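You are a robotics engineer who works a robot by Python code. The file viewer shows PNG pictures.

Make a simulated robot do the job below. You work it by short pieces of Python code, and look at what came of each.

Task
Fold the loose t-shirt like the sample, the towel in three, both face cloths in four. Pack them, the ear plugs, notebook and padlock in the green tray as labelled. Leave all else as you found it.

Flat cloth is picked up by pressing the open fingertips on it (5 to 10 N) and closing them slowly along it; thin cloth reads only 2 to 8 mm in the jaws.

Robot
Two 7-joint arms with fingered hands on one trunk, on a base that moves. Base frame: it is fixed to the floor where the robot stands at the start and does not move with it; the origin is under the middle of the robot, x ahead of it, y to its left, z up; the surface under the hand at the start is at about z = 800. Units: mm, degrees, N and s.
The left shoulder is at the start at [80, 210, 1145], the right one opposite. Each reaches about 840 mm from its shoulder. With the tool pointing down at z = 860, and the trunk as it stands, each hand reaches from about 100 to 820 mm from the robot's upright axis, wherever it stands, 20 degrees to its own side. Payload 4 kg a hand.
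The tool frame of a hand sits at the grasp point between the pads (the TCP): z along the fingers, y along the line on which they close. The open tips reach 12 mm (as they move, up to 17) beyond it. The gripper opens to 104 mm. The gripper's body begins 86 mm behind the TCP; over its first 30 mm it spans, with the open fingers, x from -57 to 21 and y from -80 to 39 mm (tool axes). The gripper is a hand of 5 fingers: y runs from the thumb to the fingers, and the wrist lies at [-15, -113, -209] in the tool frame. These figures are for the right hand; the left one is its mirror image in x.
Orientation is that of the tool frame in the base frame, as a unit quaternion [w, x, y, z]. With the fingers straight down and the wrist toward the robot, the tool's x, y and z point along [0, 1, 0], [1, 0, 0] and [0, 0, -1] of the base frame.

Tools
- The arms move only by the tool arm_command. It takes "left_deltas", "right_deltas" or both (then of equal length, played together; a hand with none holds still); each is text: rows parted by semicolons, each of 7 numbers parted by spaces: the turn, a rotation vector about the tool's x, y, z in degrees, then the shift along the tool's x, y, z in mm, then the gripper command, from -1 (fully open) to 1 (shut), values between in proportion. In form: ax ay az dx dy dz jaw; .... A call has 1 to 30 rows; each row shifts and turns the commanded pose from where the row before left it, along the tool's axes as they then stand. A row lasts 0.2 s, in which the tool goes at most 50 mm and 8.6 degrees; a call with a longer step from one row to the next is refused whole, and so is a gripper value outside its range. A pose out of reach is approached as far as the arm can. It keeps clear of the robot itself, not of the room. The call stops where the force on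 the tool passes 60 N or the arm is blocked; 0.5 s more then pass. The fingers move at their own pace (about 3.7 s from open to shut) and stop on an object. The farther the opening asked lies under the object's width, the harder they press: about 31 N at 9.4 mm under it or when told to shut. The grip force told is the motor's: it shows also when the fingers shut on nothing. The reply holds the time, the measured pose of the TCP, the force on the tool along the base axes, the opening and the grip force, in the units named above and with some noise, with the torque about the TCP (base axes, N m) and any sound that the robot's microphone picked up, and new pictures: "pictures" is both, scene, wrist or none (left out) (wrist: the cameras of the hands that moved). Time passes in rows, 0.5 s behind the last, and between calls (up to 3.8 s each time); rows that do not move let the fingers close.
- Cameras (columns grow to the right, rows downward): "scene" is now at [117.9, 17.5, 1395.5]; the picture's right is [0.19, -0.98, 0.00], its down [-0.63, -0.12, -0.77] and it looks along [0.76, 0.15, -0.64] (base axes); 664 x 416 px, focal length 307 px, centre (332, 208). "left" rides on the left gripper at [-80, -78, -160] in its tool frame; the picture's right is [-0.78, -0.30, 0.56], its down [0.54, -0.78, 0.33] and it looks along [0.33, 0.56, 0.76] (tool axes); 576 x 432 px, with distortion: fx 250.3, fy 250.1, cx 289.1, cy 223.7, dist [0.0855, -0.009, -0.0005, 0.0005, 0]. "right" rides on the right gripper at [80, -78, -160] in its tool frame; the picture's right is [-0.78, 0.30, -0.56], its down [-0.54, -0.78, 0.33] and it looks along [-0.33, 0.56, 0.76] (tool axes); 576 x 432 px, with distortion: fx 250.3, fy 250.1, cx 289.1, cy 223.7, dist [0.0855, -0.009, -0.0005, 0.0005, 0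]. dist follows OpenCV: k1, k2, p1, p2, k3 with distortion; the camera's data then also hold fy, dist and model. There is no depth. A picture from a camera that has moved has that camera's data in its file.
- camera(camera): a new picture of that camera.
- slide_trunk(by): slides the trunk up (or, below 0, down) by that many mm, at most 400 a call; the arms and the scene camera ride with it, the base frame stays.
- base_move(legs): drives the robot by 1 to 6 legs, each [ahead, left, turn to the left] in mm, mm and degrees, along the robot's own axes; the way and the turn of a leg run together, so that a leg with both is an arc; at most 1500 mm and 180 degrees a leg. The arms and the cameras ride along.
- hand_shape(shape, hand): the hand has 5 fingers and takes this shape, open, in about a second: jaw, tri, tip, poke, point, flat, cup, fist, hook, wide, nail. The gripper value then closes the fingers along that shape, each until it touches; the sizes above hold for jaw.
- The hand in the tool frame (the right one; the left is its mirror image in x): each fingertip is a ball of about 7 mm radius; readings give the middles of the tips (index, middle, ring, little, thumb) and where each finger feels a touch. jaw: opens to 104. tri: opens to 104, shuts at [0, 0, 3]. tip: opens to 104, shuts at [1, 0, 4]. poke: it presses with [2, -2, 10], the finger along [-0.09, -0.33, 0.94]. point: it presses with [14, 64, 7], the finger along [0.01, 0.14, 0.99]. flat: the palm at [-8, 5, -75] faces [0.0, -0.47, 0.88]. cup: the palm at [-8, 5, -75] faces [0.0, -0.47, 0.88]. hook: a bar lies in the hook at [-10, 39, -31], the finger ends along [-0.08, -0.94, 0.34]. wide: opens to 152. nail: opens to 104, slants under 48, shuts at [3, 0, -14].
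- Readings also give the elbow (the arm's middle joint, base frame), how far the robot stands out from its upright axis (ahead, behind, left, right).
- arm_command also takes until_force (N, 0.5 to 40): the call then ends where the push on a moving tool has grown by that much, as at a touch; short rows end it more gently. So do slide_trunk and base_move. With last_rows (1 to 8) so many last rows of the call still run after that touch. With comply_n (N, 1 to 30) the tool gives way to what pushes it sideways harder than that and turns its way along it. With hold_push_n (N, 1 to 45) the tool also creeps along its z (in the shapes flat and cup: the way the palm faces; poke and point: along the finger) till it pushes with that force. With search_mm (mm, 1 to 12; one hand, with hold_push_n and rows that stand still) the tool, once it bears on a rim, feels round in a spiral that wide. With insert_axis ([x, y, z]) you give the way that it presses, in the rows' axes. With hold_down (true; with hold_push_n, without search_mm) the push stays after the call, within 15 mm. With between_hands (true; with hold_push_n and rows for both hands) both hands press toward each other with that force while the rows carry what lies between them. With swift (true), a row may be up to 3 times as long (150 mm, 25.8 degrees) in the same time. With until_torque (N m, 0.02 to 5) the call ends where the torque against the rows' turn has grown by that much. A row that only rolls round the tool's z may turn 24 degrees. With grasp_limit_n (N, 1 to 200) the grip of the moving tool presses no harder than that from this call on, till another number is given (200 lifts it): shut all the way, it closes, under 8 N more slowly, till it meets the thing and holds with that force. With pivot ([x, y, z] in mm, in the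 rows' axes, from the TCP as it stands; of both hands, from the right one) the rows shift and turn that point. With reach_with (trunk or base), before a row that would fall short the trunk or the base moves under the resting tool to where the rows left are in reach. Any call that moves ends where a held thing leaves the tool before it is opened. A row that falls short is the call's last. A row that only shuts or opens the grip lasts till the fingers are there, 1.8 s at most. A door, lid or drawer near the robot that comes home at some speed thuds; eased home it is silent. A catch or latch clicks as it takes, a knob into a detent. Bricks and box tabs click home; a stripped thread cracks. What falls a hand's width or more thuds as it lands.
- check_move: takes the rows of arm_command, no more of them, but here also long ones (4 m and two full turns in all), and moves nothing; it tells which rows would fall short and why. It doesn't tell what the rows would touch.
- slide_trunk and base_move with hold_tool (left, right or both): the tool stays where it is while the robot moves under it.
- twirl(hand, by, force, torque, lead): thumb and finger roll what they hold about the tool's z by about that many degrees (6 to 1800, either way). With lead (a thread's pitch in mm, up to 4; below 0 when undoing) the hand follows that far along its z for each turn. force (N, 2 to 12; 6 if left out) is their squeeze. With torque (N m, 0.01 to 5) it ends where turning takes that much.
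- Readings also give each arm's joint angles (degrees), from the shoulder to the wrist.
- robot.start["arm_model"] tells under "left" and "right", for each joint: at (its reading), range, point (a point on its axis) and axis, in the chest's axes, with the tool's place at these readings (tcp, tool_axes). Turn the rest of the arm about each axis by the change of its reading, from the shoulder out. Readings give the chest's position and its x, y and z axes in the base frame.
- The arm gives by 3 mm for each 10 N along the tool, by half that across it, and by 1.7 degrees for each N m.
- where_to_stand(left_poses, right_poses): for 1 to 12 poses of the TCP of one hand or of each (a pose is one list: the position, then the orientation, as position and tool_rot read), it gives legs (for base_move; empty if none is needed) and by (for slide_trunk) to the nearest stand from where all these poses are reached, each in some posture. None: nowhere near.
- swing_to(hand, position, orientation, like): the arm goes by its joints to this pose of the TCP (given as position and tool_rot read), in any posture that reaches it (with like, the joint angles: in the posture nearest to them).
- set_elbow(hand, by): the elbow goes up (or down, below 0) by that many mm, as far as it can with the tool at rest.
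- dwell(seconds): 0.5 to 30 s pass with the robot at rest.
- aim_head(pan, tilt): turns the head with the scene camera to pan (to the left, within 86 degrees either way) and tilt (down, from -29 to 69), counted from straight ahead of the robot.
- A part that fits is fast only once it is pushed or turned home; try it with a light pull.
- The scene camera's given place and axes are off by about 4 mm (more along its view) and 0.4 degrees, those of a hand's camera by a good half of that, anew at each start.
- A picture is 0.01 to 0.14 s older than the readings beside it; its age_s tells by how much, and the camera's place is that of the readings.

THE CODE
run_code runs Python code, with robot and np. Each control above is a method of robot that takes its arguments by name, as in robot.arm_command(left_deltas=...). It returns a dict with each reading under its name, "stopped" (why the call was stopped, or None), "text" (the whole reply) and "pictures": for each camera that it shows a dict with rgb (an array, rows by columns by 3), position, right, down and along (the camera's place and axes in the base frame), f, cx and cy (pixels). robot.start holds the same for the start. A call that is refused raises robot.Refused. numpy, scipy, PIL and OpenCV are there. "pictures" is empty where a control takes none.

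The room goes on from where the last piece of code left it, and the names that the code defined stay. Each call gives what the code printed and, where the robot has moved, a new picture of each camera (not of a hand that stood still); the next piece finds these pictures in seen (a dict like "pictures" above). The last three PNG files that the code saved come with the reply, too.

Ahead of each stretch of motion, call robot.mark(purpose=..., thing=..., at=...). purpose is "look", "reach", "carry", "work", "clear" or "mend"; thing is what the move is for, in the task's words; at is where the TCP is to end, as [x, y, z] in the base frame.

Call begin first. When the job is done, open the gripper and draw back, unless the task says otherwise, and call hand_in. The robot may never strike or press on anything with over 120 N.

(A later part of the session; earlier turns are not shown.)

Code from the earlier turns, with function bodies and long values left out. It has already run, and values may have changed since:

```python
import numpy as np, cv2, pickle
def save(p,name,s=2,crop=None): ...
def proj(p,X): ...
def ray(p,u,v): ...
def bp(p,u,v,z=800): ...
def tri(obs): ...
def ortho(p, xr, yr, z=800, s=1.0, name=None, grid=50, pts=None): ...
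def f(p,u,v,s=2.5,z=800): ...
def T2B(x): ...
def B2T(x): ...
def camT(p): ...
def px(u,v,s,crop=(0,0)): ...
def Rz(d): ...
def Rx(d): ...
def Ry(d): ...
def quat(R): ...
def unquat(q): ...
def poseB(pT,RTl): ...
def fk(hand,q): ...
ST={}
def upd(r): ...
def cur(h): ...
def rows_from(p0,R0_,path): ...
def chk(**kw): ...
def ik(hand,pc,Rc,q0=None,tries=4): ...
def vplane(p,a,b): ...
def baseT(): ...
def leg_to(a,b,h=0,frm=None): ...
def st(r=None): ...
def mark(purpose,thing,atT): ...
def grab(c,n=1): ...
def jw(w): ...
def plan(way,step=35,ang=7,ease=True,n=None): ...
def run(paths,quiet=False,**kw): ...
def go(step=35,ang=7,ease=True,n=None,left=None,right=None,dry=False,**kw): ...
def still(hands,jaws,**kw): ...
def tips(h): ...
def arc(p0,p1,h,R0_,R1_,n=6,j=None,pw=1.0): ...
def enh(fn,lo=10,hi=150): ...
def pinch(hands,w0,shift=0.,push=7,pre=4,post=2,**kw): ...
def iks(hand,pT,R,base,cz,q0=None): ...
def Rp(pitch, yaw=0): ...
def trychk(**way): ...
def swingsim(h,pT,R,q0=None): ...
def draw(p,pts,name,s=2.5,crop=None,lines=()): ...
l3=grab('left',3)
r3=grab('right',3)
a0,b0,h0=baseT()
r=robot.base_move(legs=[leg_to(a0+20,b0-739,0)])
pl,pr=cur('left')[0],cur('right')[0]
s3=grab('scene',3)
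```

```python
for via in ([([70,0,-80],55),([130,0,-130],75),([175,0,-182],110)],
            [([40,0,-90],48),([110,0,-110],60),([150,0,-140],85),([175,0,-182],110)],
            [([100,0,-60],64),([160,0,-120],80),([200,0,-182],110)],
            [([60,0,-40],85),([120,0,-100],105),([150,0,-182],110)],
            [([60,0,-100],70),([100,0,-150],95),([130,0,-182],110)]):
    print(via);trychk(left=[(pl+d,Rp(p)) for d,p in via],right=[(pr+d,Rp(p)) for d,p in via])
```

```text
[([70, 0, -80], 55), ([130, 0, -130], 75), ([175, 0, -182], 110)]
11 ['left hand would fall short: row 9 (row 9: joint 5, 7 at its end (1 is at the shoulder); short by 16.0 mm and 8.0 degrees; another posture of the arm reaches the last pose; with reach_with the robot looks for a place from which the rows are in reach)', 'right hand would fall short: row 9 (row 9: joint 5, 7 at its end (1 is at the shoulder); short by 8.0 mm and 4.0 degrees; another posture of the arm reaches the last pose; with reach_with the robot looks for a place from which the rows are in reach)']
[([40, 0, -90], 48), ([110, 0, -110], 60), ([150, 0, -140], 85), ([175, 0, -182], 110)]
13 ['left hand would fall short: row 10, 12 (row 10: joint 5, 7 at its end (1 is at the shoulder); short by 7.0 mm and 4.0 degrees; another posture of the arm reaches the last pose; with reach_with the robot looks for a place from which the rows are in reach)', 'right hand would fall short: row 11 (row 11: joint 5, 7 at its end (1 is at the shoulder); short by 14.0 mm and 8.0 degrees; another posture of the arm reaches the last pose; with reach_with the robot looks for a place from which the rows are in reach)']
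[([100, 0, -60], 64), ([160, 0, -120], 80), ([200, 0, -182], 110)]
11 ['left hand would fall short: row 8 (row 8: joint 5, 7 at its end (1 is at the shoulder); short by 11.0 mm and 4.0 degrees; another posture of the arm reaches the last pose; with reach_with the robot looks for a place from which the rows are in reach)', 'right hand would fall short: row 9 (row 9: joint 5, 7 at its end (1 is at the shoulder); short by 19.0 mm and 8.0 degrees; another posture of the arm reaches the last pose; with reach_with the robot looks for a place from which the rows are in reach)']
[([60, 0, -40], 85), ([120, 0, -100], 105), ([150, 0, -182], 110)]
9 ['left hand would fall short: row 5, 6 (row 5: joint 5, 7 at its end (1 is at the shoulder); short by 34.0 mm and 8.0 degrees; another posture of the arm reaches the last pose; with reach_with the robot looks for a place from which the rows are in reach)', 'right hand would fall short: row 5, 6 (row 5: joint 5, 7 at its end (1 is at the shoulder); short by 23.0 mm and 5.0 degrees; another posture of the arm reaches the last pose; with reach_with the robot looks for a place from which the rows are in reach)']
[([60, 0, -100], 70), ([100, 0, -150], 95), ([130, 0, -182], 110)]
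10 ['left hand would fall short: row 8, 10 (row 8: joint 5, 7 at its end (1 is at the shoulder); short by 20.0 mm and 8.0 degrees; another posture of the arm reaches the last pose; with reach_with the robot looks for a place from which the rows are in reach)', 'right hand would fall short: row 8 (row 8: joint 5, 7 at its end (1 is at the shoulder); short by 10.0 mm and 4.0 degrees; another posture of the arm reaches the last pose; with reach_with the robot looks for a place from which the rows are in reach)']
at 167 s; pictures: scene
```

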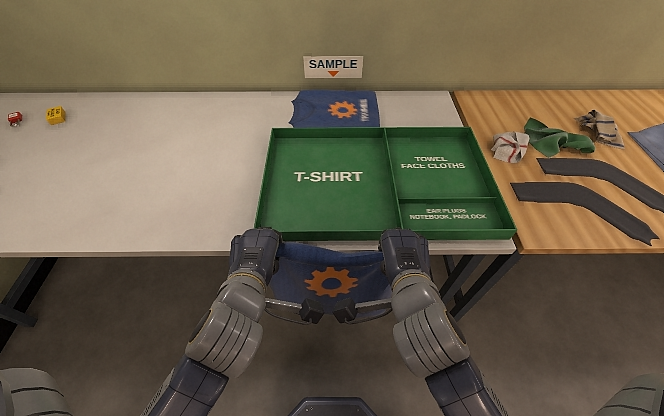

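```python
def trychk(step=35,ang=8,**way):
    pa=plan(way,step,ang);N=len(next(iter(pa.values())))
    sub={h:[p[i] for i in sorted(set(np.linspace(0,N-1,min(N,30)).round().astype(int)))] for h,p in pa.items()}
    t=chk(**sub);print(N,[l[:200] for l in t.split('\n') if 'fingertips' not in l])
for via in ([([90,0,-70],82),([175,0,-182],110)],[([90,0,-70],92),([175,0,-182],110)],[([90,0,-70],82),([175,0,-182],102)]):
    for stp,an in((14,2.6),(10,1.8)):
        print(via,stp);trychk(step=stp,ang=an,left=[(pl+d,Rp(p)) for d,p in via],right=[(pr+d,Rp(p)) for d,p in via])
```

```text
[([90, 0, -70], 82), ([175, 0, -182], 110)] 14
20 ['left hand would fall short: row 12, 16 (row 12: joint 5, 7 at its end (1 is at the shoulder); short by 7.0 mm and 2.0 degrees; another posture of the arm reaches the last pose; with reach_with the rob', 'right hand would fall short: row 13 (row 13: joint 5, 7 at its end (1 is at the shoulder); short by 7.0 mm and 2.0 degrees; another posture of the arm reaches the last pose; with reach_with the robot ']
[([90, 0, -70], 82), ([175, 0, -182], 110)] 10
28 ['left hand would fall short: row 17, 23 (row 17: joint 5, 7 at its end (1 is at the shoulder); short by 10.0 mm and 2.0 degrees; another posture of the arm reaches the last pose; with reach_with the ro', 'right hand would fall short: row 18 (row 18: joint 5, 7 at its end (1 is at the shoulder); short by 9.0 mm and 2.0 degrees; another posture of the arm reaches the last pose; with reach_with the robot ']
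[([90, 0, -70], 92), ([175, 0, -182], 110)] 14
22 ['left hand would fall short: row 12, 16 (row 12: joint 5, 7 at its end (1 is at the shoulder); short by 12.0 mm and 2.0 degrees; another posture of the arm reaches the last pose; with reach_with the ro', 'right hand would fall short: row 13, 18 (row 13: joint 5, 7 at its end (1 is at the shoulder); short by 13.0 mm and 2.0 degrees; another posture of the arm reaches the last pose; with reach_with the r']
[([90, 0, -70], 92), ([175, 0, -182], 110)] 10
31 ['left hand would fall short: row 16, 21 (row 16: joint 5, 7 at its end (1 is at the shoulder); short by 9.0 mm and 2.0 degrees; another posture of the arm reaches the last pose; with reach_with the rob', 'right hand would fall short: row 17, 24 (row 17: joint 5, 7 at its end (1 is at the shoulder); short by 9.0 mm and 2.0 degrees; another posture of the arm reaches the last pose; with reach_with the ro']
[([90, 0, -70], 82), ([175, 0, -182], 102)] 14
20 ['left hand would fall short: row 14 (row 14: joint 5, 7 at its end (1 is at the shoulder); short by 14.0 mm and 2.0 degrees; another posture of the arm reaches the last pose; with reach_with the robot ', 'right hand would fall short: row 15 (row 15: joint 5, 7 at its end (1 is at the shoulder); short by 7.0 mm and 1.0 degrees; another posture of the arm reaches the last pose; with reach_with the robot ']
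[([90, 0, -70], 82), ([175, 0, -182], 102)] 10
27 ['left hand would fall short: row 19 (row 19: joint 5, 7 at its end (1 is at the shoulder); short by 10.0 mm and 2.0 degrees; another posture of the arm reaches the last pose; with reach_with the robot ', 'right hand would fall short: row 20 (row 20: joint 5, 7 at its end (1 is at the shoulder); short by 10.0 mm and 2.0 degrees; another posture of the arm reaches the last pose; with reach_with the robot']
at 167 s; pictures: scene
```

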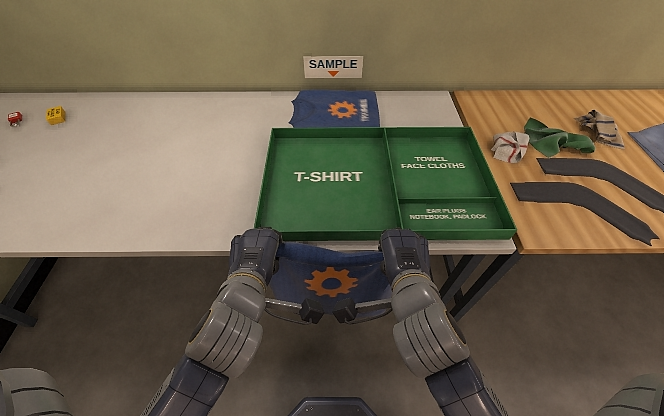

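```python
mark('carry','t-shirt',[868,-1090,838])
upd(robot.set_elbow(hand='left',by=70));r=robot.set_elbow(hand='right',by=70);st(r)
via=[([90,0,-70],82),([175,0,-182],110)]
trychk(step=18,ang=4,left=[(pl+d,Rp(p)) for d,p in via],right=[(pr+d,Rp(p)) for d,p in via])
```

```text
left [  327.5 -1090.7  1019.3] rv [  0.1 -26.1  -0.6] F [ 2.6 -0.9 -1. ] w 7.4 gf 22.1 elb [  52. -795. 1080.] q [-106, -39, 48, 132, 149, 79, -109]
right [  325.8 -1306.9  1019.6] rv [  0.1 -26.1  -0.8] F [ 1.5  3.8 -2.9] w 0.0 gf 22.4 elb [   33. -1588.  1063.] q [-105, -34, 48, 131, 147, 79, -113]
base [-7.4400e+01 -1.1993e+03 -6.0000e-01] chest z 1304.1 t 171.6
16 ['left hand would fall short: row 11, 15 (row 11: joint 5, 7 at its end (1 is at the shoulder); short by 17.0 mm and 4.0 degrees; another posture of the arm reaches the last pose; with reach_with the ro', 'right hand would fall short: row 10, 14 (row 10: joint 5, 7 at its end (1 is at the shoulder); short by 9.0 mm and 2.0 degrees; another posture of the arm reaches the last pose; with reach_with the ro']
at 172 s; pictures: scene
```

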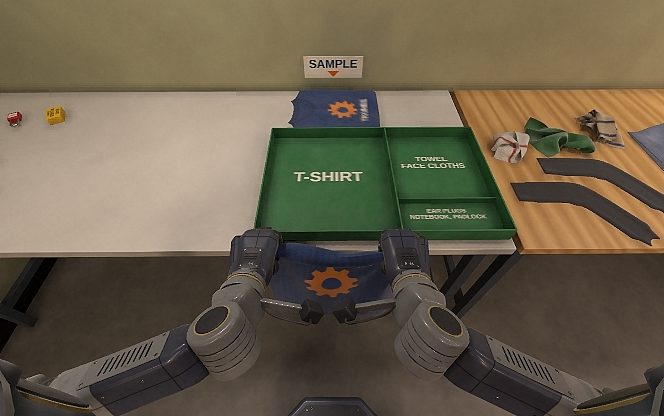

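```python
pl,pr=cur('left')[0],cur('right')[0]
for via in ([([90,0,-70],76),([175,0,-182],90)],[([90,0,-70],76),([175,0,-182],96)],[([120,0,-70],76),([220,0,-182],96)],[([120,0,-70],76),([220,0,-182],103)]):
    trychk(step=20,ang=4,left=[(pl+d,Rp(p)) for d,p in via],right=[(pr+d,Rp(p)) for d,p in via])
```

```text
14 ['every row is in reach']
14 ['left hand would fall short: row 12 (row 12: joint 5, 7 at its end (1 is at the shoulder); short by 10.0 mm and 2.0 degrees; another posture of the arm reaches the last pose; with reach_with the robot ']
16 ['left hand would fall short: row 14 (row 14: joint 5, 7 at its end (1 is at the shoulder); short by 20.0 mm and 3.0 degrees; another posture of the arm reaches the last pose; with reach_with the robot ']
16 ['left hand would fall short: row 12 (row 12: joint 5, 7 at its end (1 is at the shoulder); short by 19.0 mm and 4.0 degrees; another posture of the arm reaches the last pose; with reach_with the robot ', 'right hand would fall short: row 13 (row 13: joint 5, 7 at its end (1 is at the shoulder); short by 20.0 mm and 4.0 degrees; another posture of the arm reaches the last pose; with reach_with the robot']
at 176 s; pictures: scene
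```

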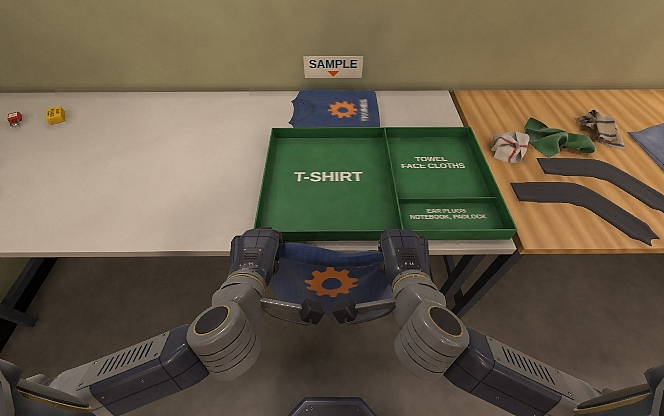

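```python
r=robot.base_move(legs=[leg_to(290,-1197,0)]);st(r)
```

```text
left [  685.9 -1088.3  1019.1] rv [  0.1 -26.   -0.4] F [ 2.  -0.9 -1.4] w 7.4 gf 21.8 elb [ 408. -794. 1080.] q [-106, -39, 48, 132, 149, 79, -109]
right [  685.1 -1304.4  1019.1] rv [ -0.  -26.   -0.6] F [ 2.4  1.3 -2.4] w 0.0 gf 21.4 elb [  392. -1586.  1063.] q [-105, -34, 48, 131, 147, 79, -113]
base [ 2.8150e+02 -1.1944e+03 -5.0000e-01] chest z 1304.2 t 182.8
at 183 s; pictures: scene, right, left
```

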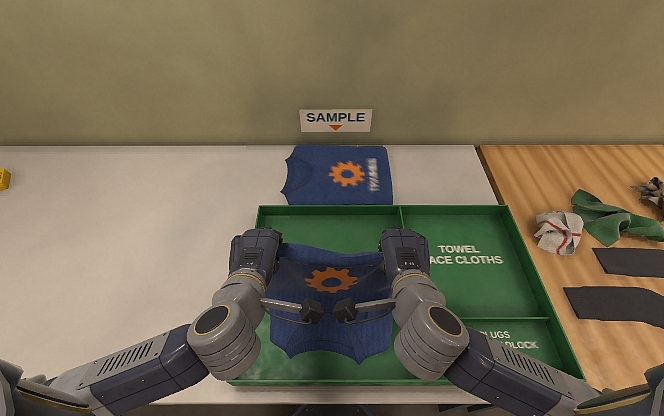

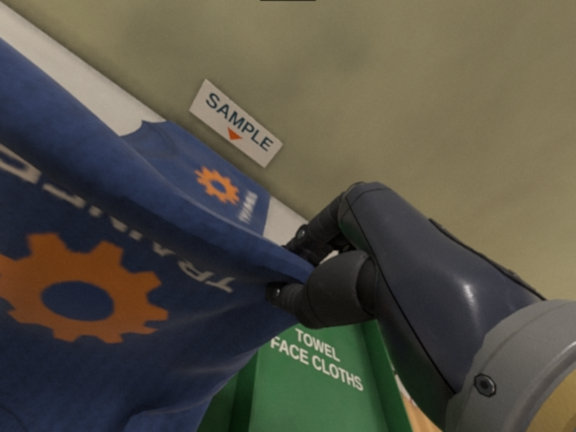

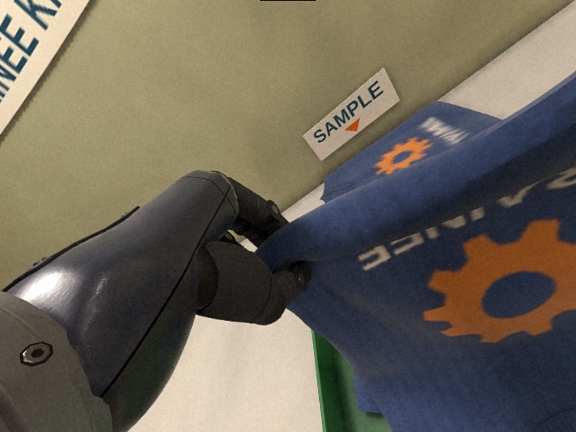

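```python
s3=grab('scene',3);ortho(s3,(440,1000),(-1460,-940),z=810,s=2,name='a.png')
l3=grab('left',2);draw(l3,[],'b.png',s=2.5)
```

```text
at 188 s; pictures: a.png, b.png
```

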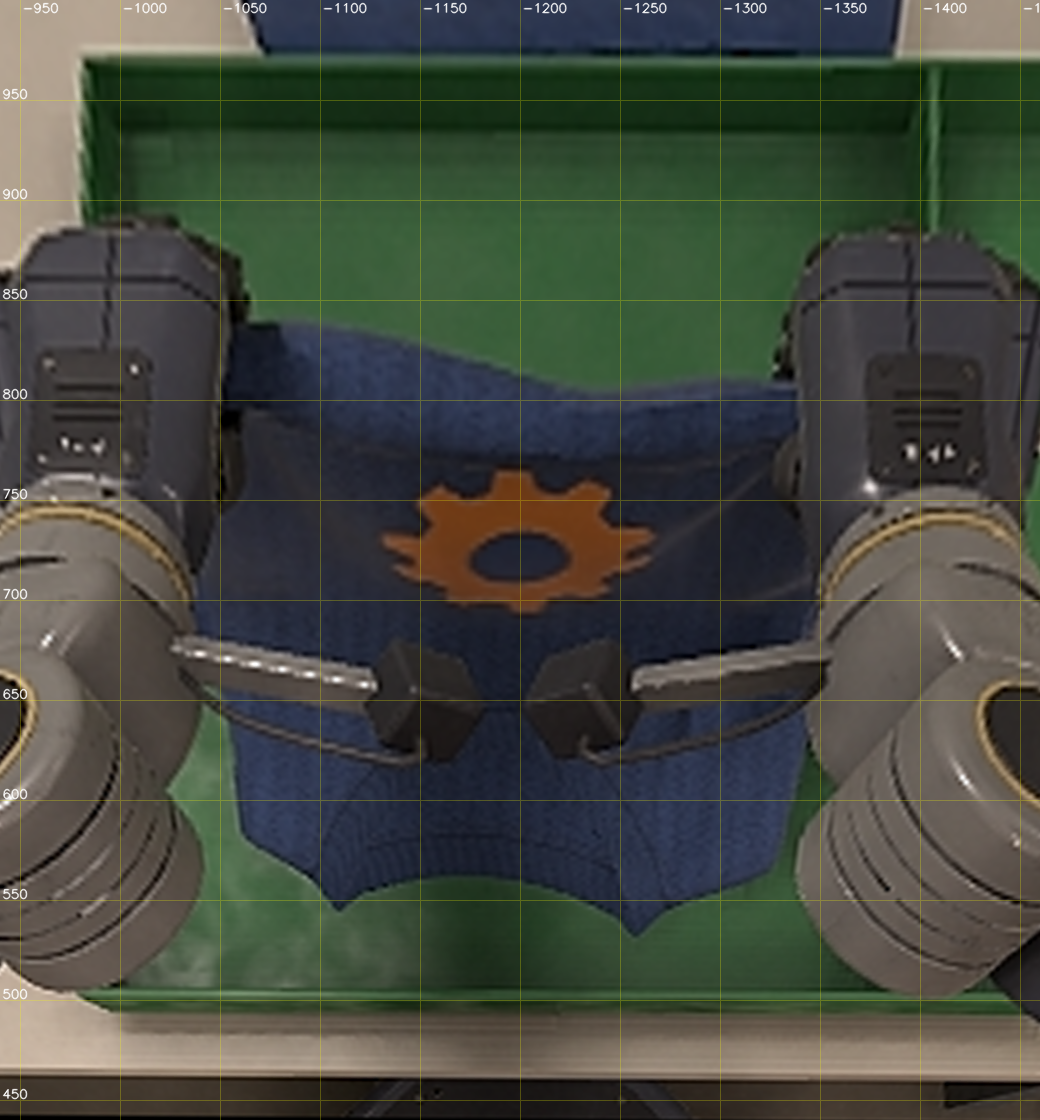

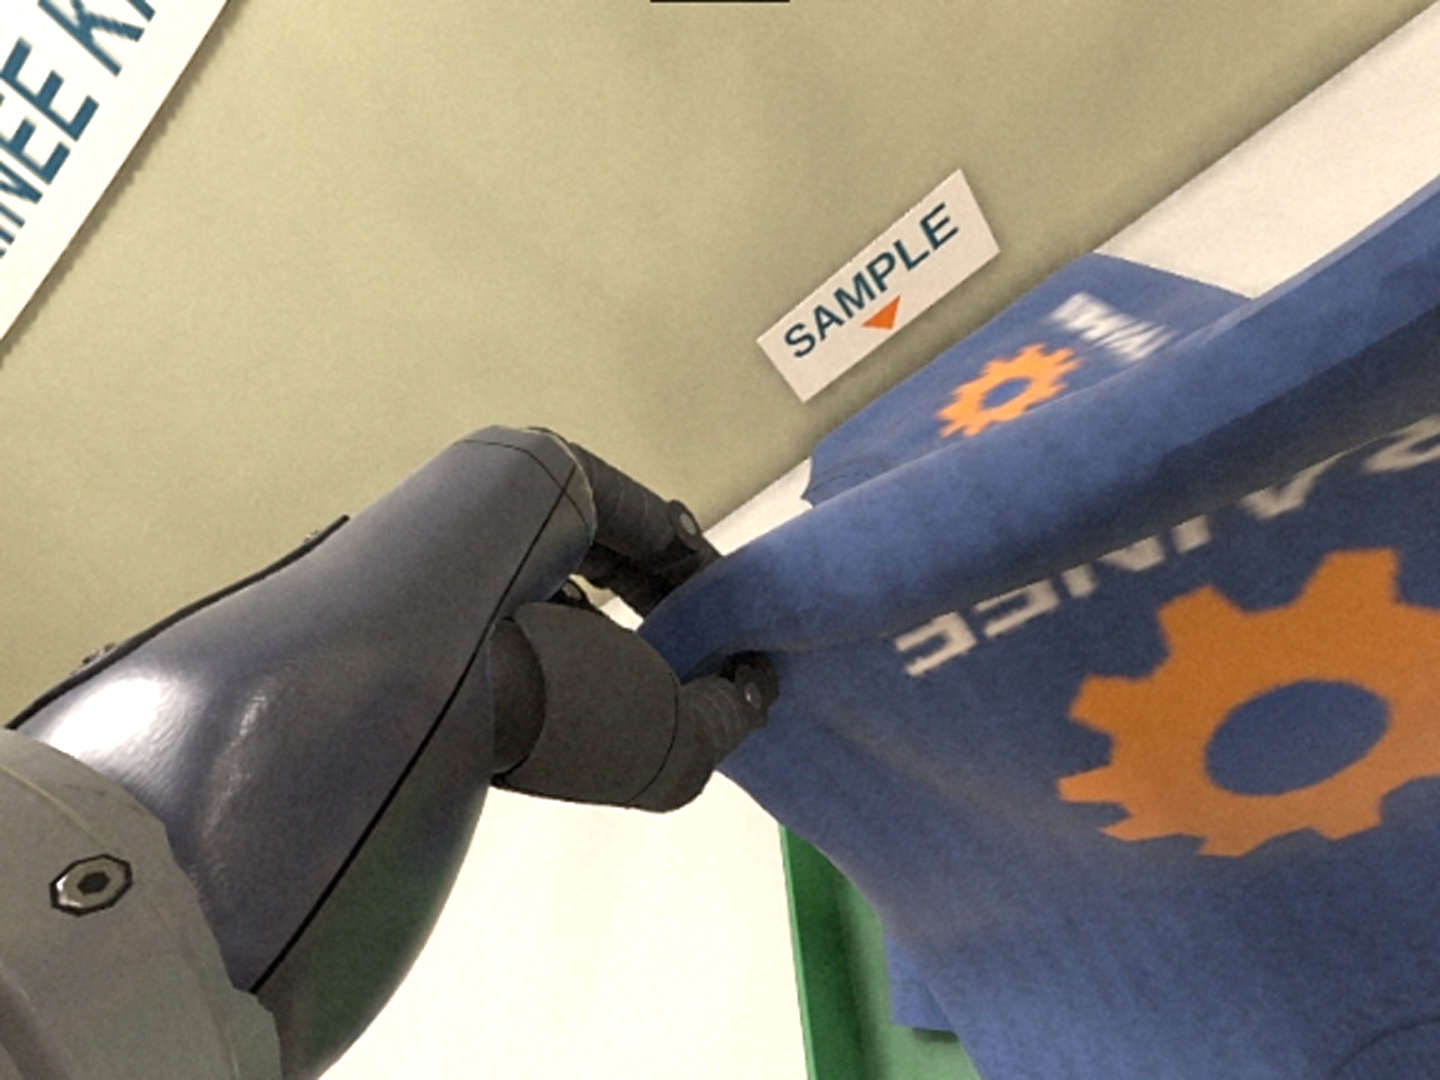

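```python
r=go(left=[([775,-1089,948],Rp(76)),([835,-1090,885],Rp(84)),([872,-1090,832],Rp(90))],right=[([775,-1305,948],Rp(76)),([835,-1306,885],Rp(84)),([872,-1306,832],Rp(90))],step=18,ang=4)
s3=grab('scene',3);ortho(s3,(440,1000),(-1460,-940),z=815,s=2,name='a.png')
```

```text
left [  871.7 -1091.4   833.1] rv [ 0.3 -0.   0.2] F [-0.4  0.5  2.2] w 7.0 gf 22.0 elb [  457. -1054.  1025.] q [-30, 25, 27, 67, 164, 53, -173]
right [  871.1 -1305.1   833.6] rv [-0.1 -0.4 -0.2] F [-0.1  3.1  1.4] w 0.0 gf 22.0 elb [  455. -1346.  1026.] q [-31, 25, 27, 67, 164, 52, -172]
base [ 2.8160e+02 -1.1944e+03 -5.0000e-01] chest z 1304.6 t 195.4
at 196 s; pictures: scene, right, left, a.png
```

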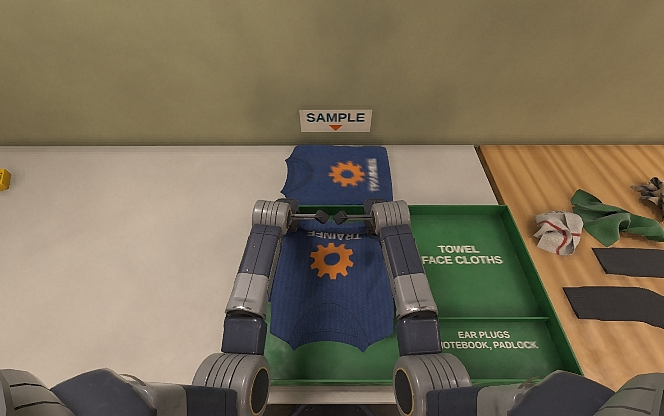

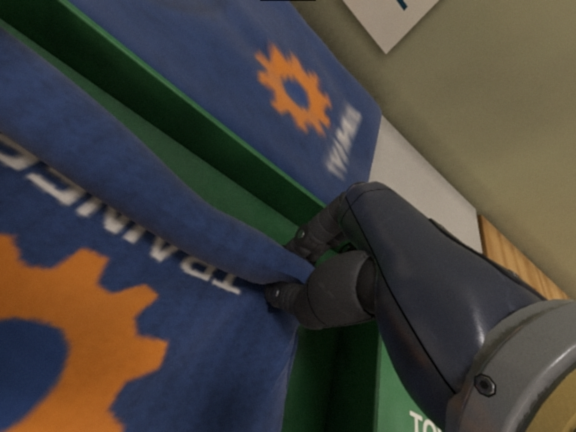

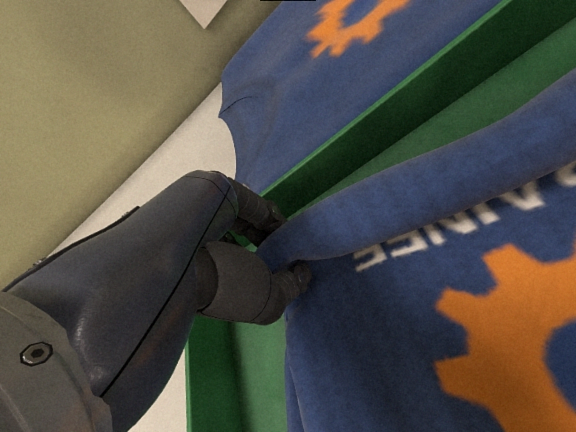

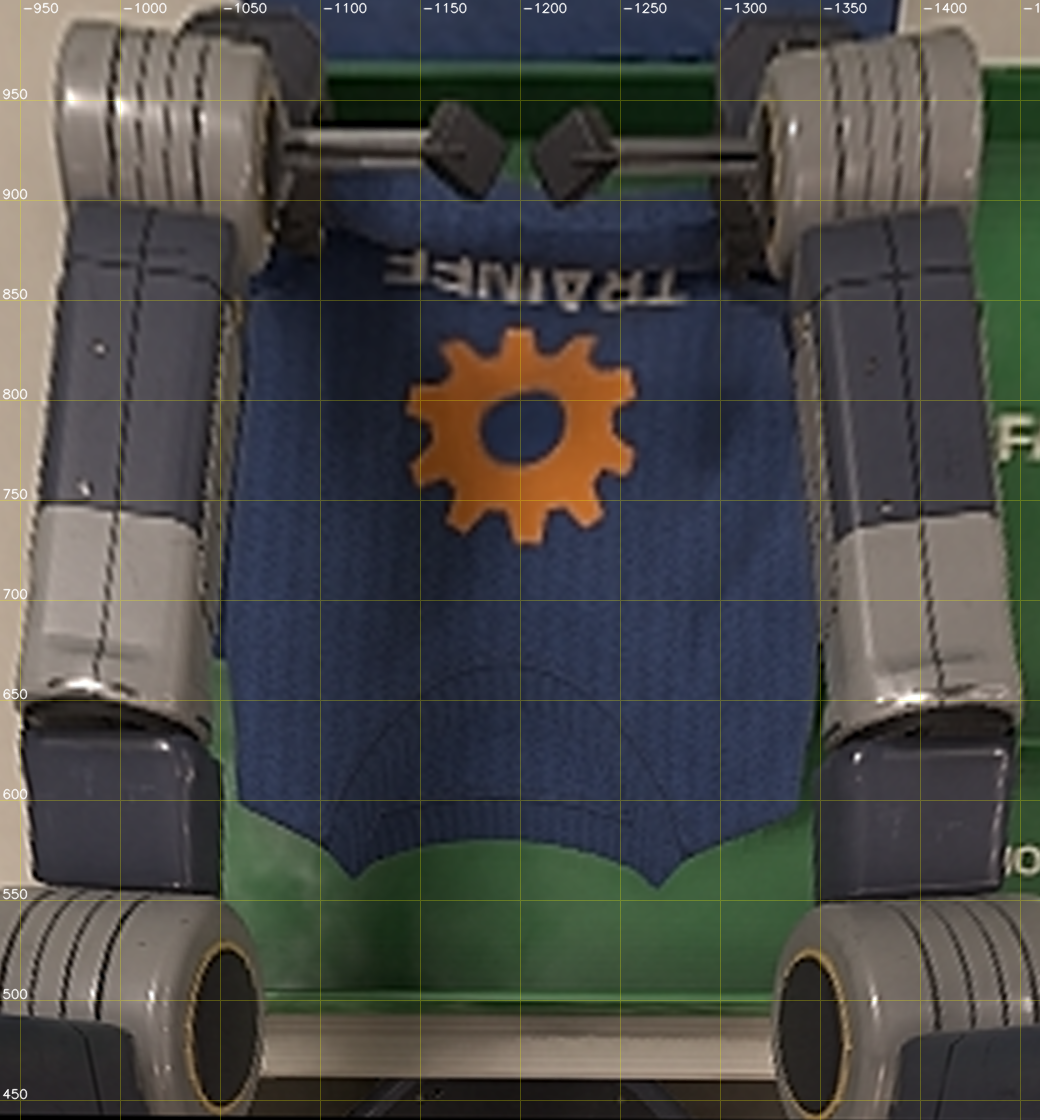

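```python
mark('clear','t-shirt',[860,-1060,920])
r=go(left=[([874,-1090,836],Rp(89),jw(38))],right=[([874,-1306,836],Rp(89),jw(38))],n=6,ease=False,quiet=True)
r=go(left=[([892,-1090,845],Rp(88)),([905,-1090,872],Rp(86)),([890,-1060,915],Rp(82))],right=[([892,-1306,845],Rp(88)),([905,-1306,872],Rp(86)),([890,-1336,915],Rp(82))],step=14,ang=4)
s3=grab('scene',3);ortho(s3,(440,1000),(-1460,-940),z=815,s=2,name='a.png')
```

```text
rows 9 CHECK: left hand would fall short: row 2, 7, 9 (row 2: joint 5, 7 at its end (1 is at the shoulder); short by 13.0 mm and 1.0 degrees; another posture of the arm reaches the last pose; with reach_with the robot looks for a place from which the rows are in reach)
right hand would fall short: row 6, 8 (row 6: joint 5, 7 at its end (1 is at the shoulder); short by 13.0 mm and 1.0 degrees; another posture of the arm reaches the last pose; with reach_with the robot looks for a place from which the rows are in reach)
left fingertips at the last pose, as now bent (base frame): [[1187.0, -749.0, 915.0], [1182.0, -733.0, 915.0], [1178.0, -716.0, 919.0], [1174.0, -702.0, 931.0], [1136.0, -758.0, 908.0]]
right fingertips at the last pose, as now bent (base frame): [[1266.0, -1006.0, 915.0], [1271.0, -1022.0, 915.0], [1276.0, -1037.0, 919.0], [1281.0, -1052.0, 931.0], [1218.0, -1027.0, 909.0]]
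at 197 s; pictures: scene, right, left, a.png
```

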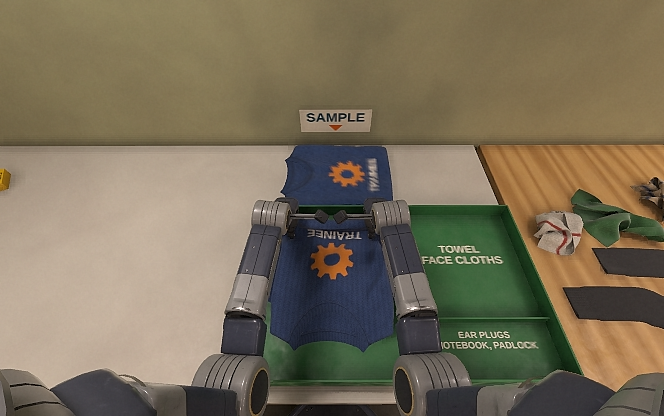

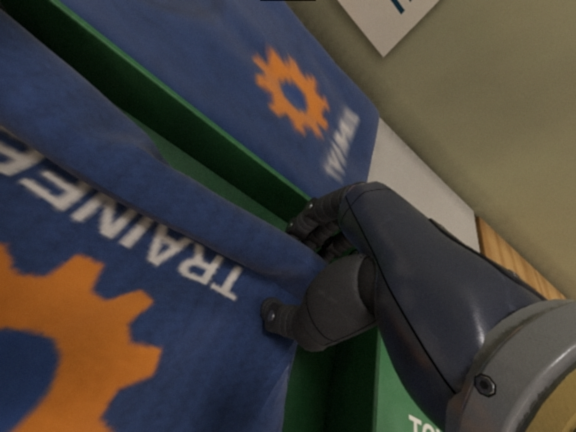

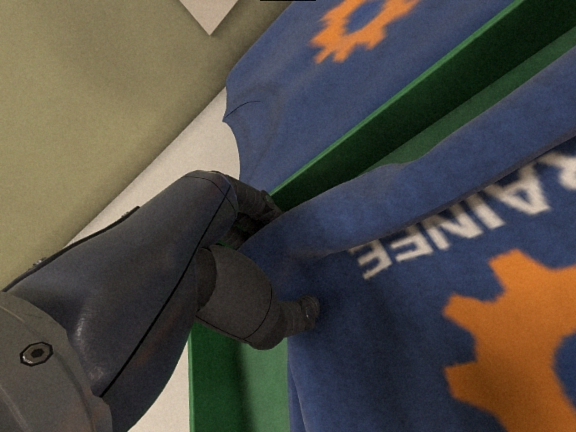

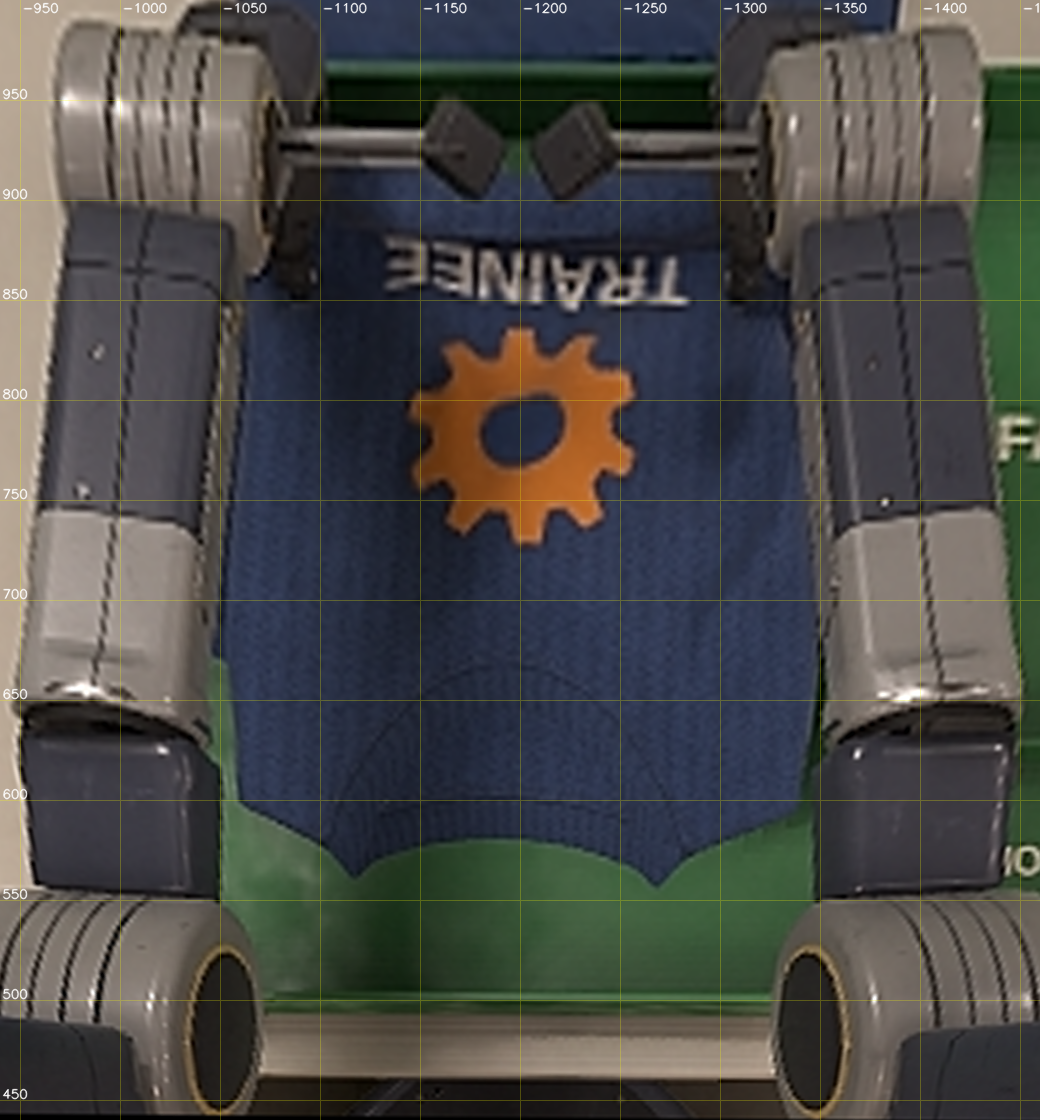

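```python
r=go(left=[([890,-1090,844],Rp(83)),([900,-1090,872],Rp(78)),([860,-1010,935],Rp(70))],right=[([890,-1306,844],Rp(83)),([900,-1306,872],Rp(78)),([860,-1386,935],Rp(70))],step=16,ang=4)
s3=grab('scene',3);ortho(s3,(440,1000),(-1460,-940),z=815,s=2,name='a.png')
```

```text
rows 12 CHECK: left hand would fall short: row 6, 8, 10, 11 (row 6: joint 5, 7 at its end (1 is at the shoulder); short by 13.0 mm and 1.0 degrees; another posture of the arm reaches the last pose; with reach_with the robot looks for a place from which the rows are in reach)
right hand would fall short: row 7, 9, 11 (row 7: joint 5, 7 at its end (1 is at the shoulder); short by 8.0 mm and 1.0 degrees; another posture of the arm reaches the last pose; with reach_with the robot looks for a place from which the rows are in reach)
left fingertips at the last pose, as now bent (base frame): [[1144.0, -709.0, 940.0], [1139.0, -693.0, 940.0], [1134.0, -677.0, 944.0], [1127.0, -663.0, 955.0], [1095.0, -718.0, 923.0]]
right fingertips at the last pose, as now bent (base frame): [[1252.0, -1062.0, 940.0], [1257.0, -1079.0, 940.0], [1261.0, -1094.0, 944.0], [1264.0, -1110.0, 956.0], [1206.0, -1083.0, 924.0]]
at 197 s; pictures: scene, a.png
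```

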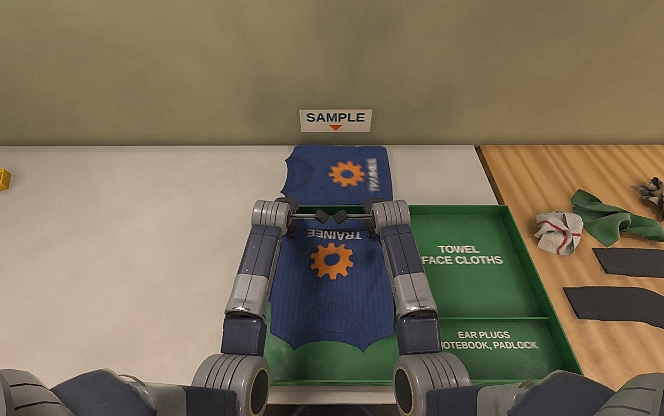

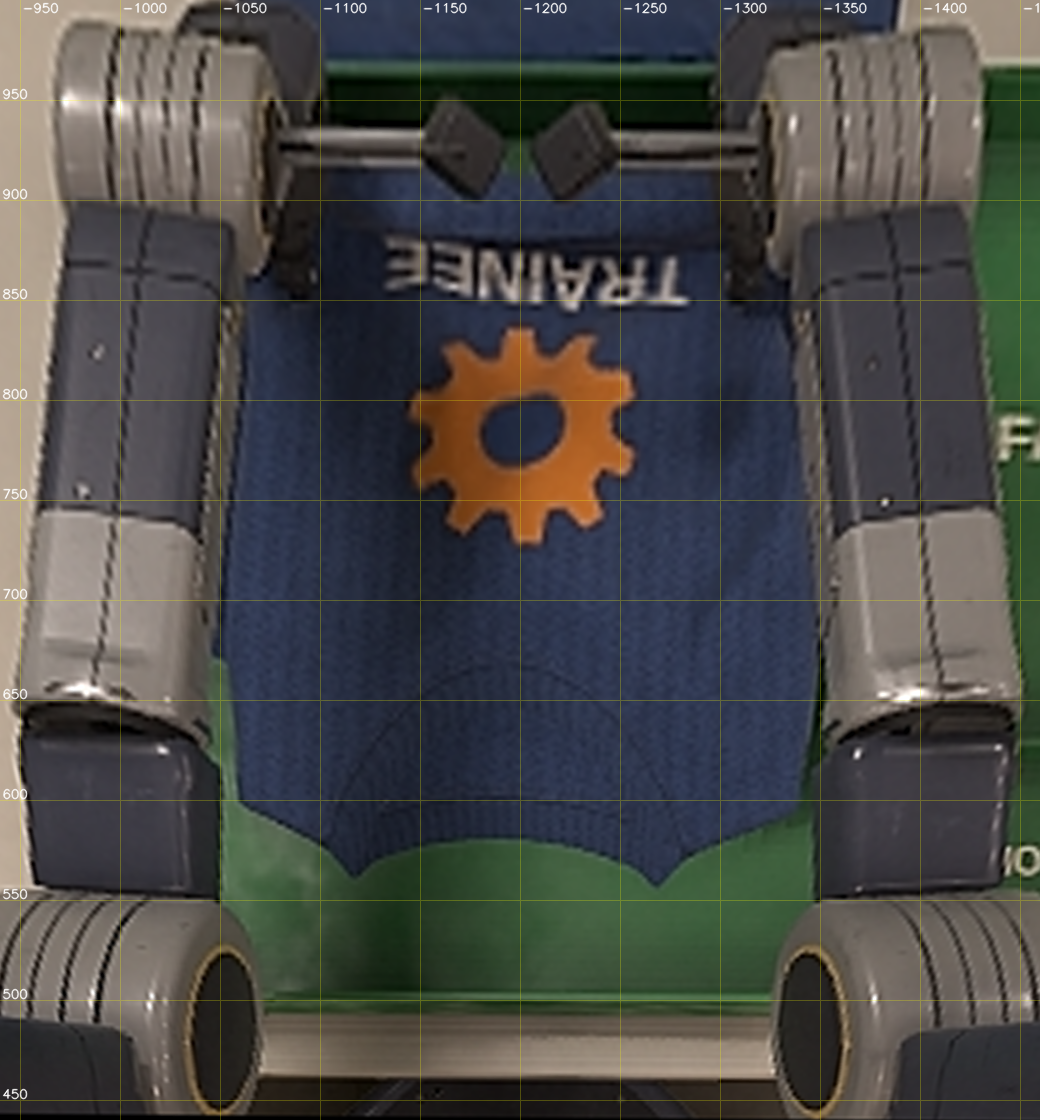

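```python
r=go(left=[([890,-1090,844],Rp(84,3)),([900,-1090,872],Rp(80,8)),([860,-1060,1000],Rp(65,20))],right=[([890,-1306,844],Rp(84,-3)),([900,-1306,872],Rp(80,-8)),([860,-1336,1000],Rp(65,-20))],step=22,ang=5)
s3=grab('scene',3);ortho(s3,(440,1000),(-1460,-940),z=815,s=2,name='a.png')
q1=swingsim('left',[740,-940,1010],Rp(80),[30,30,-35,100,20,-70,10])
```

```text
left [  860.1 -1055.8  1000.1] rv [  3.3 -24.8  19.1] F [ 2.8 -0.7 -0.9] w 38.4 gf 0.2 elb [  408. -1042.  1011.] q [-43, 16, 28, 98, 139, 59, -144]
right [  860.9 -1337.9  1000. ] rv [ -3.8 -24.5 -19.2] F [ 1.6  3.4 -3.8] w 38.6 gf 0.0 elb [  412. -1356.  1012.] q [-42, 17, 24, 96, 138, 60, -143]
base [ 2.8160e+02 -1.1944e+03 -5.0000e-01] chest z 1303.9 t 199.7
[ 34.   6. -19. 121.  12. -80. -10.] 0.0
[  853. -1053.  1002.] wrist [  667. -1099.  1143.] elbow [  404. -1038.  1011.]
[  891. -1004.  1104.] wrist [  667. -1069.  1153.] elbow [  406. -1024.  1010.]
[ 895. -994. 1195.] wrist [  664. -1042.  1161.] elbow [  406. -1012.  1008.]
[  881. -1017.  1248.] wrist [  657. -1016.  1168.] elbow [  403. -1000.  1007.]
[  866. -1050.  1249.] wrist [ 647. -993. 1174.] elbow [ 398. -990. 1006.]
[  853. -1067.  1205.] wrist [ 636. -972. 1180.] elbow [ 391. -983. 1005.]
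[  834. -1051.  1136.] wrist [ 622. -954. 1186.] elbow [ 383. -977. 1005.]
[  799. -1004.  1064.] wrist [ 607. -938. 1191.] elbow [ 375. -975. 1004.]
[ 740. -940. 1010.] wrist [ 592. -925. 1196.] elbow [ 366. -975. 1004.]
at 200 s; pictures: scene, right, left, a.png
```

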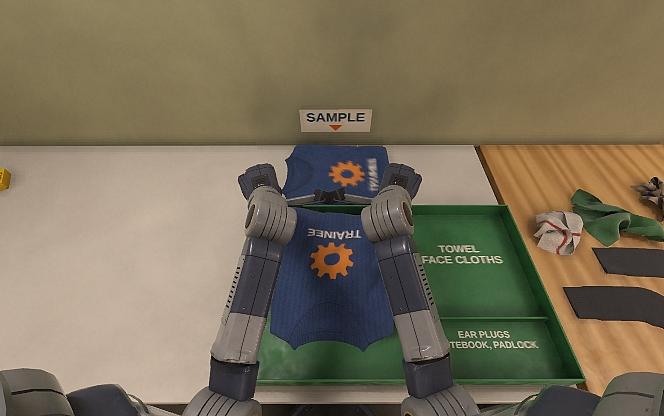

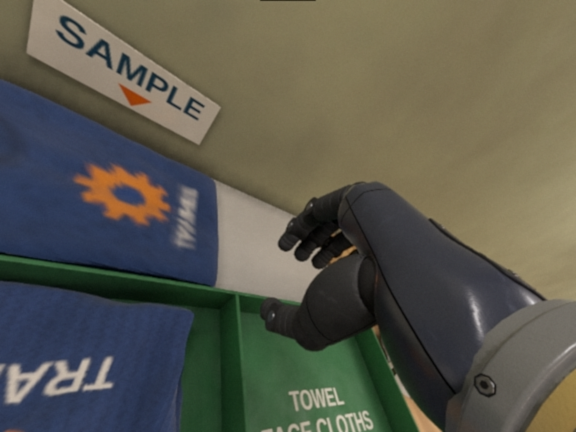

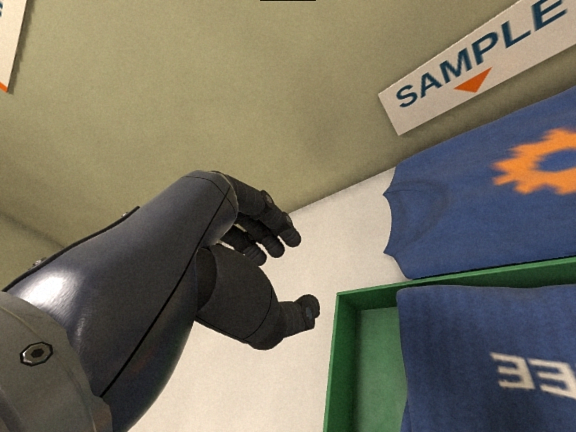

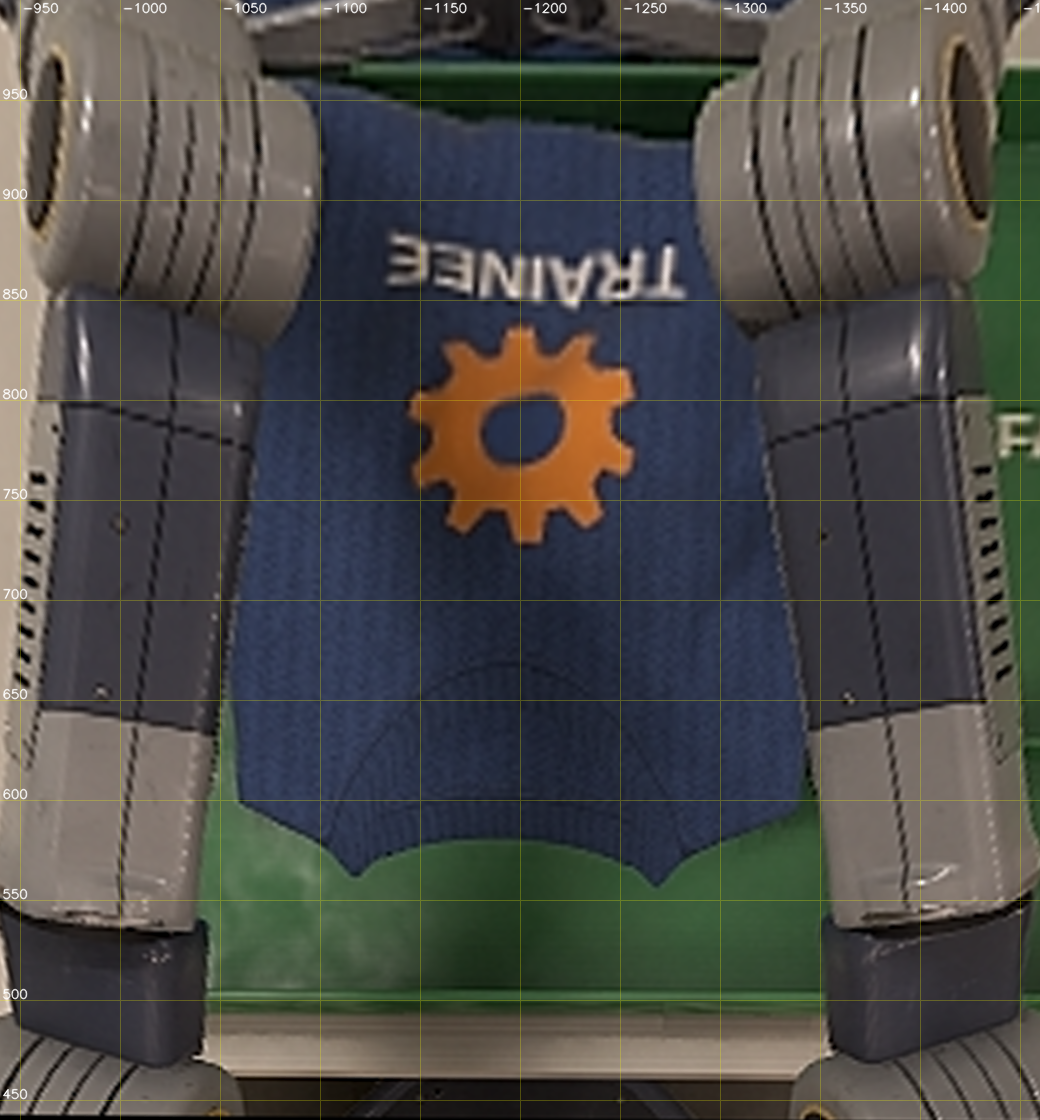

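```python
L4=grab('left',2);R4=grab('right',2)
def swing(h,pT,R,like=None):
    pb=poseB(pT,R);kw={'like':[float(v) for v in like]} if like is not None else {}
    try:
        r=robot.swing_to(hand=h,position=pb[:3],orientation=pb[3:],**kw);st(r);return r
    except robot.Refused as e: print('REFUSED',e)
mark('clear','t-shirt',[740,-940,1010])
r=swing('left',[740,-940,1010],Rp(80),q1)
if r: r=swing('right',[740,-1450,1010],Rp(80),q1)
s3=grab('scene',3);ortho(s3,(440,1000),(-1460,-940),z=815,s=2,name='a.png')
```

```text
left [ 739.8 -939.7 1009.8] rv [-0.2 -9.9  0.2] F [ 2.1 -0.6 -1. ] w 38.4 gf 0.1 elb [ 368. -985. 1003.] q [26, 5, -10, 122, 12, -81, -12]
right [  860.9 -1337.7  1000.5] rv [ -3.8 -24.3 -19.1] F [ 1.8  4.4 -1. ] w 38.6 gf 0.1 elb [  413. -1356.  1012.] q [-42, 18, 24, 96, 138, 60, -143]
base [ 2.8160e+02 -1.1944e+03 -5.0000e-01] chest z 1303.9 t 203.7
left [ 740.3 -940.4 1009.8] rv [-0.2 -9.8  0.1] F [ 1.8 -0.3 -0.7] w 38.4 gf 0.0 elb [ 368. -985. 1004.] q [26, 5, -10, 122, 12, -80, -12]
right [  740.2 -1449.9  1010.5] rv [ 0.2 -9.9  0.1] F [-0.9  2.4 -0.8] w 38.6 gf 0.1 elb [  366. -1418.  1004.] q [30, 5, -17, 122, 11, -80, -10]
base [ 2.8160e+02 -1.1944e+03 -5.0000e-01] chest z 1304.1 t 207.5
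at 208 s; pictures: scene, right, left, a.png
```

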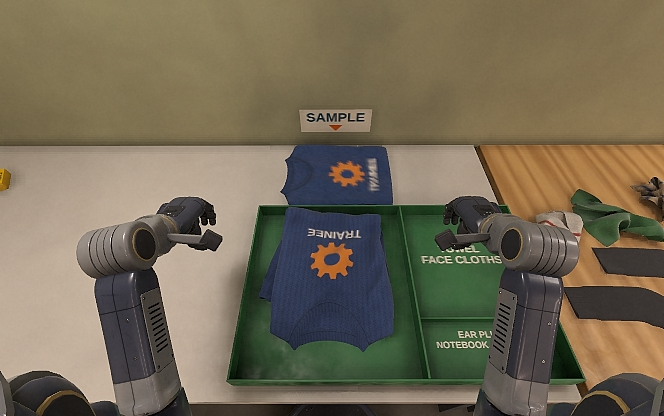

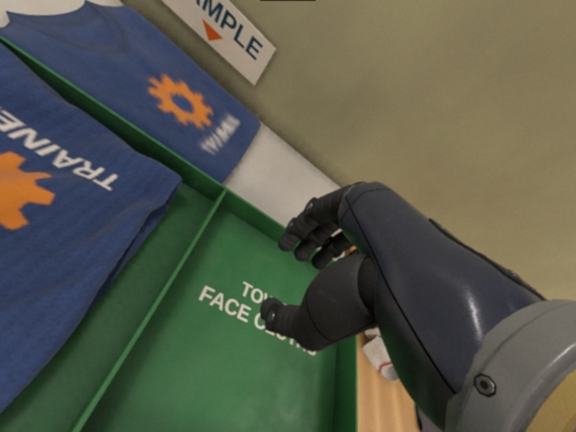

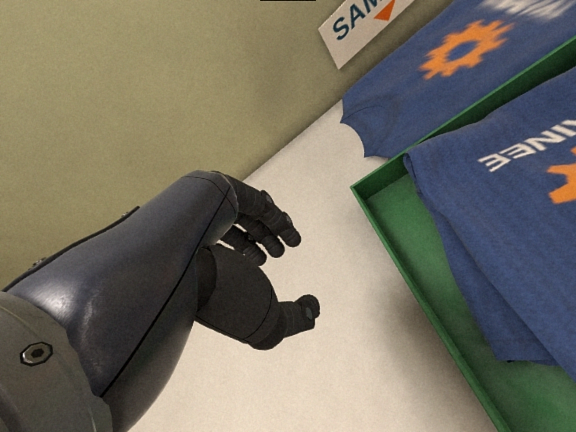

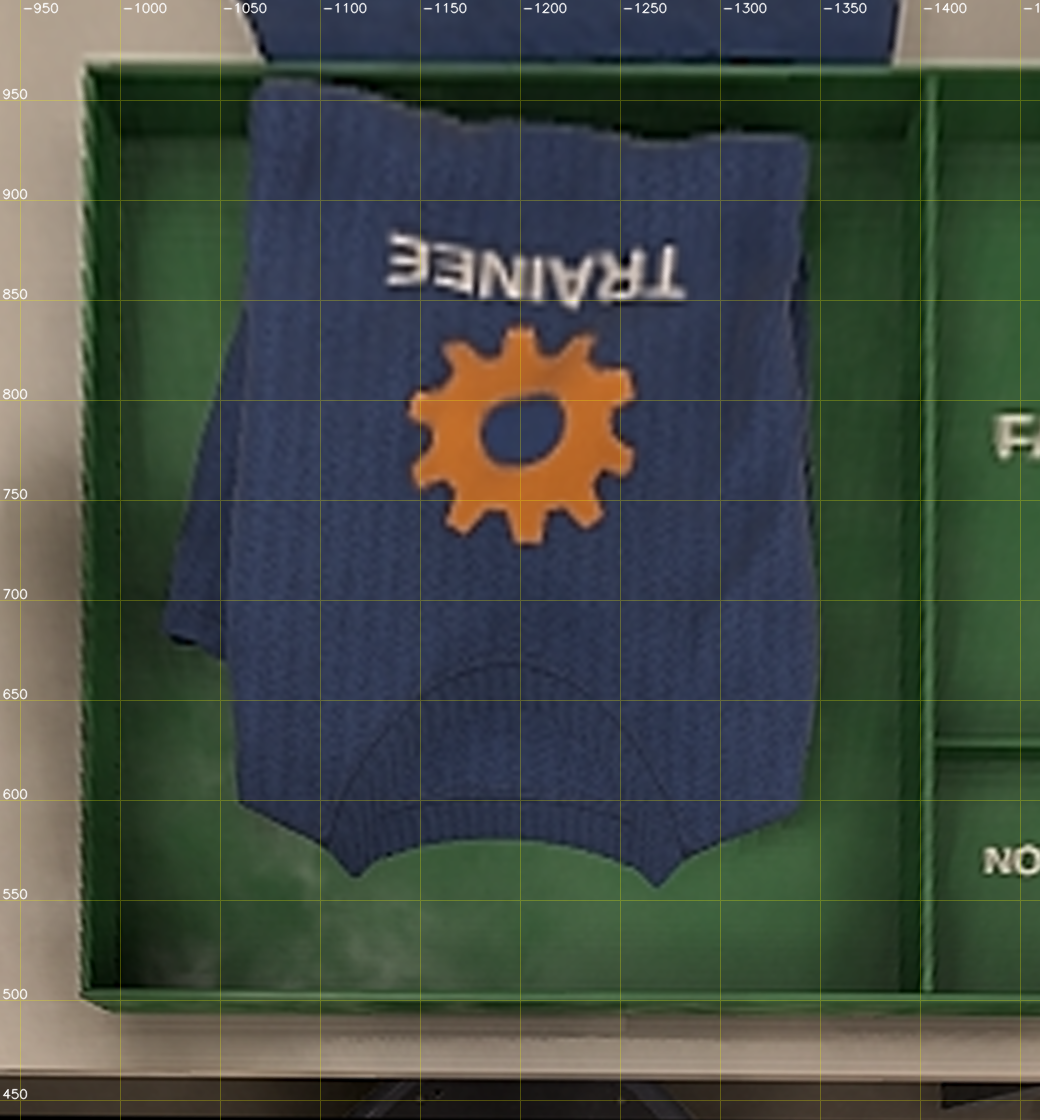

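```python
l3=grab('left',4);r3=grab('right',4);s3=grab('scene',4)
draw(l3,[],'a.png',s=4,crop=(340,60,576,400));draw(s3,[],'b.png',s=6,crop=(240,190,420,370));draw(r3,[],'c.png',s=4,crop=(0,20,260,432))
```

```text
at 208 s; pictures: a.png, b.png, c.png
```

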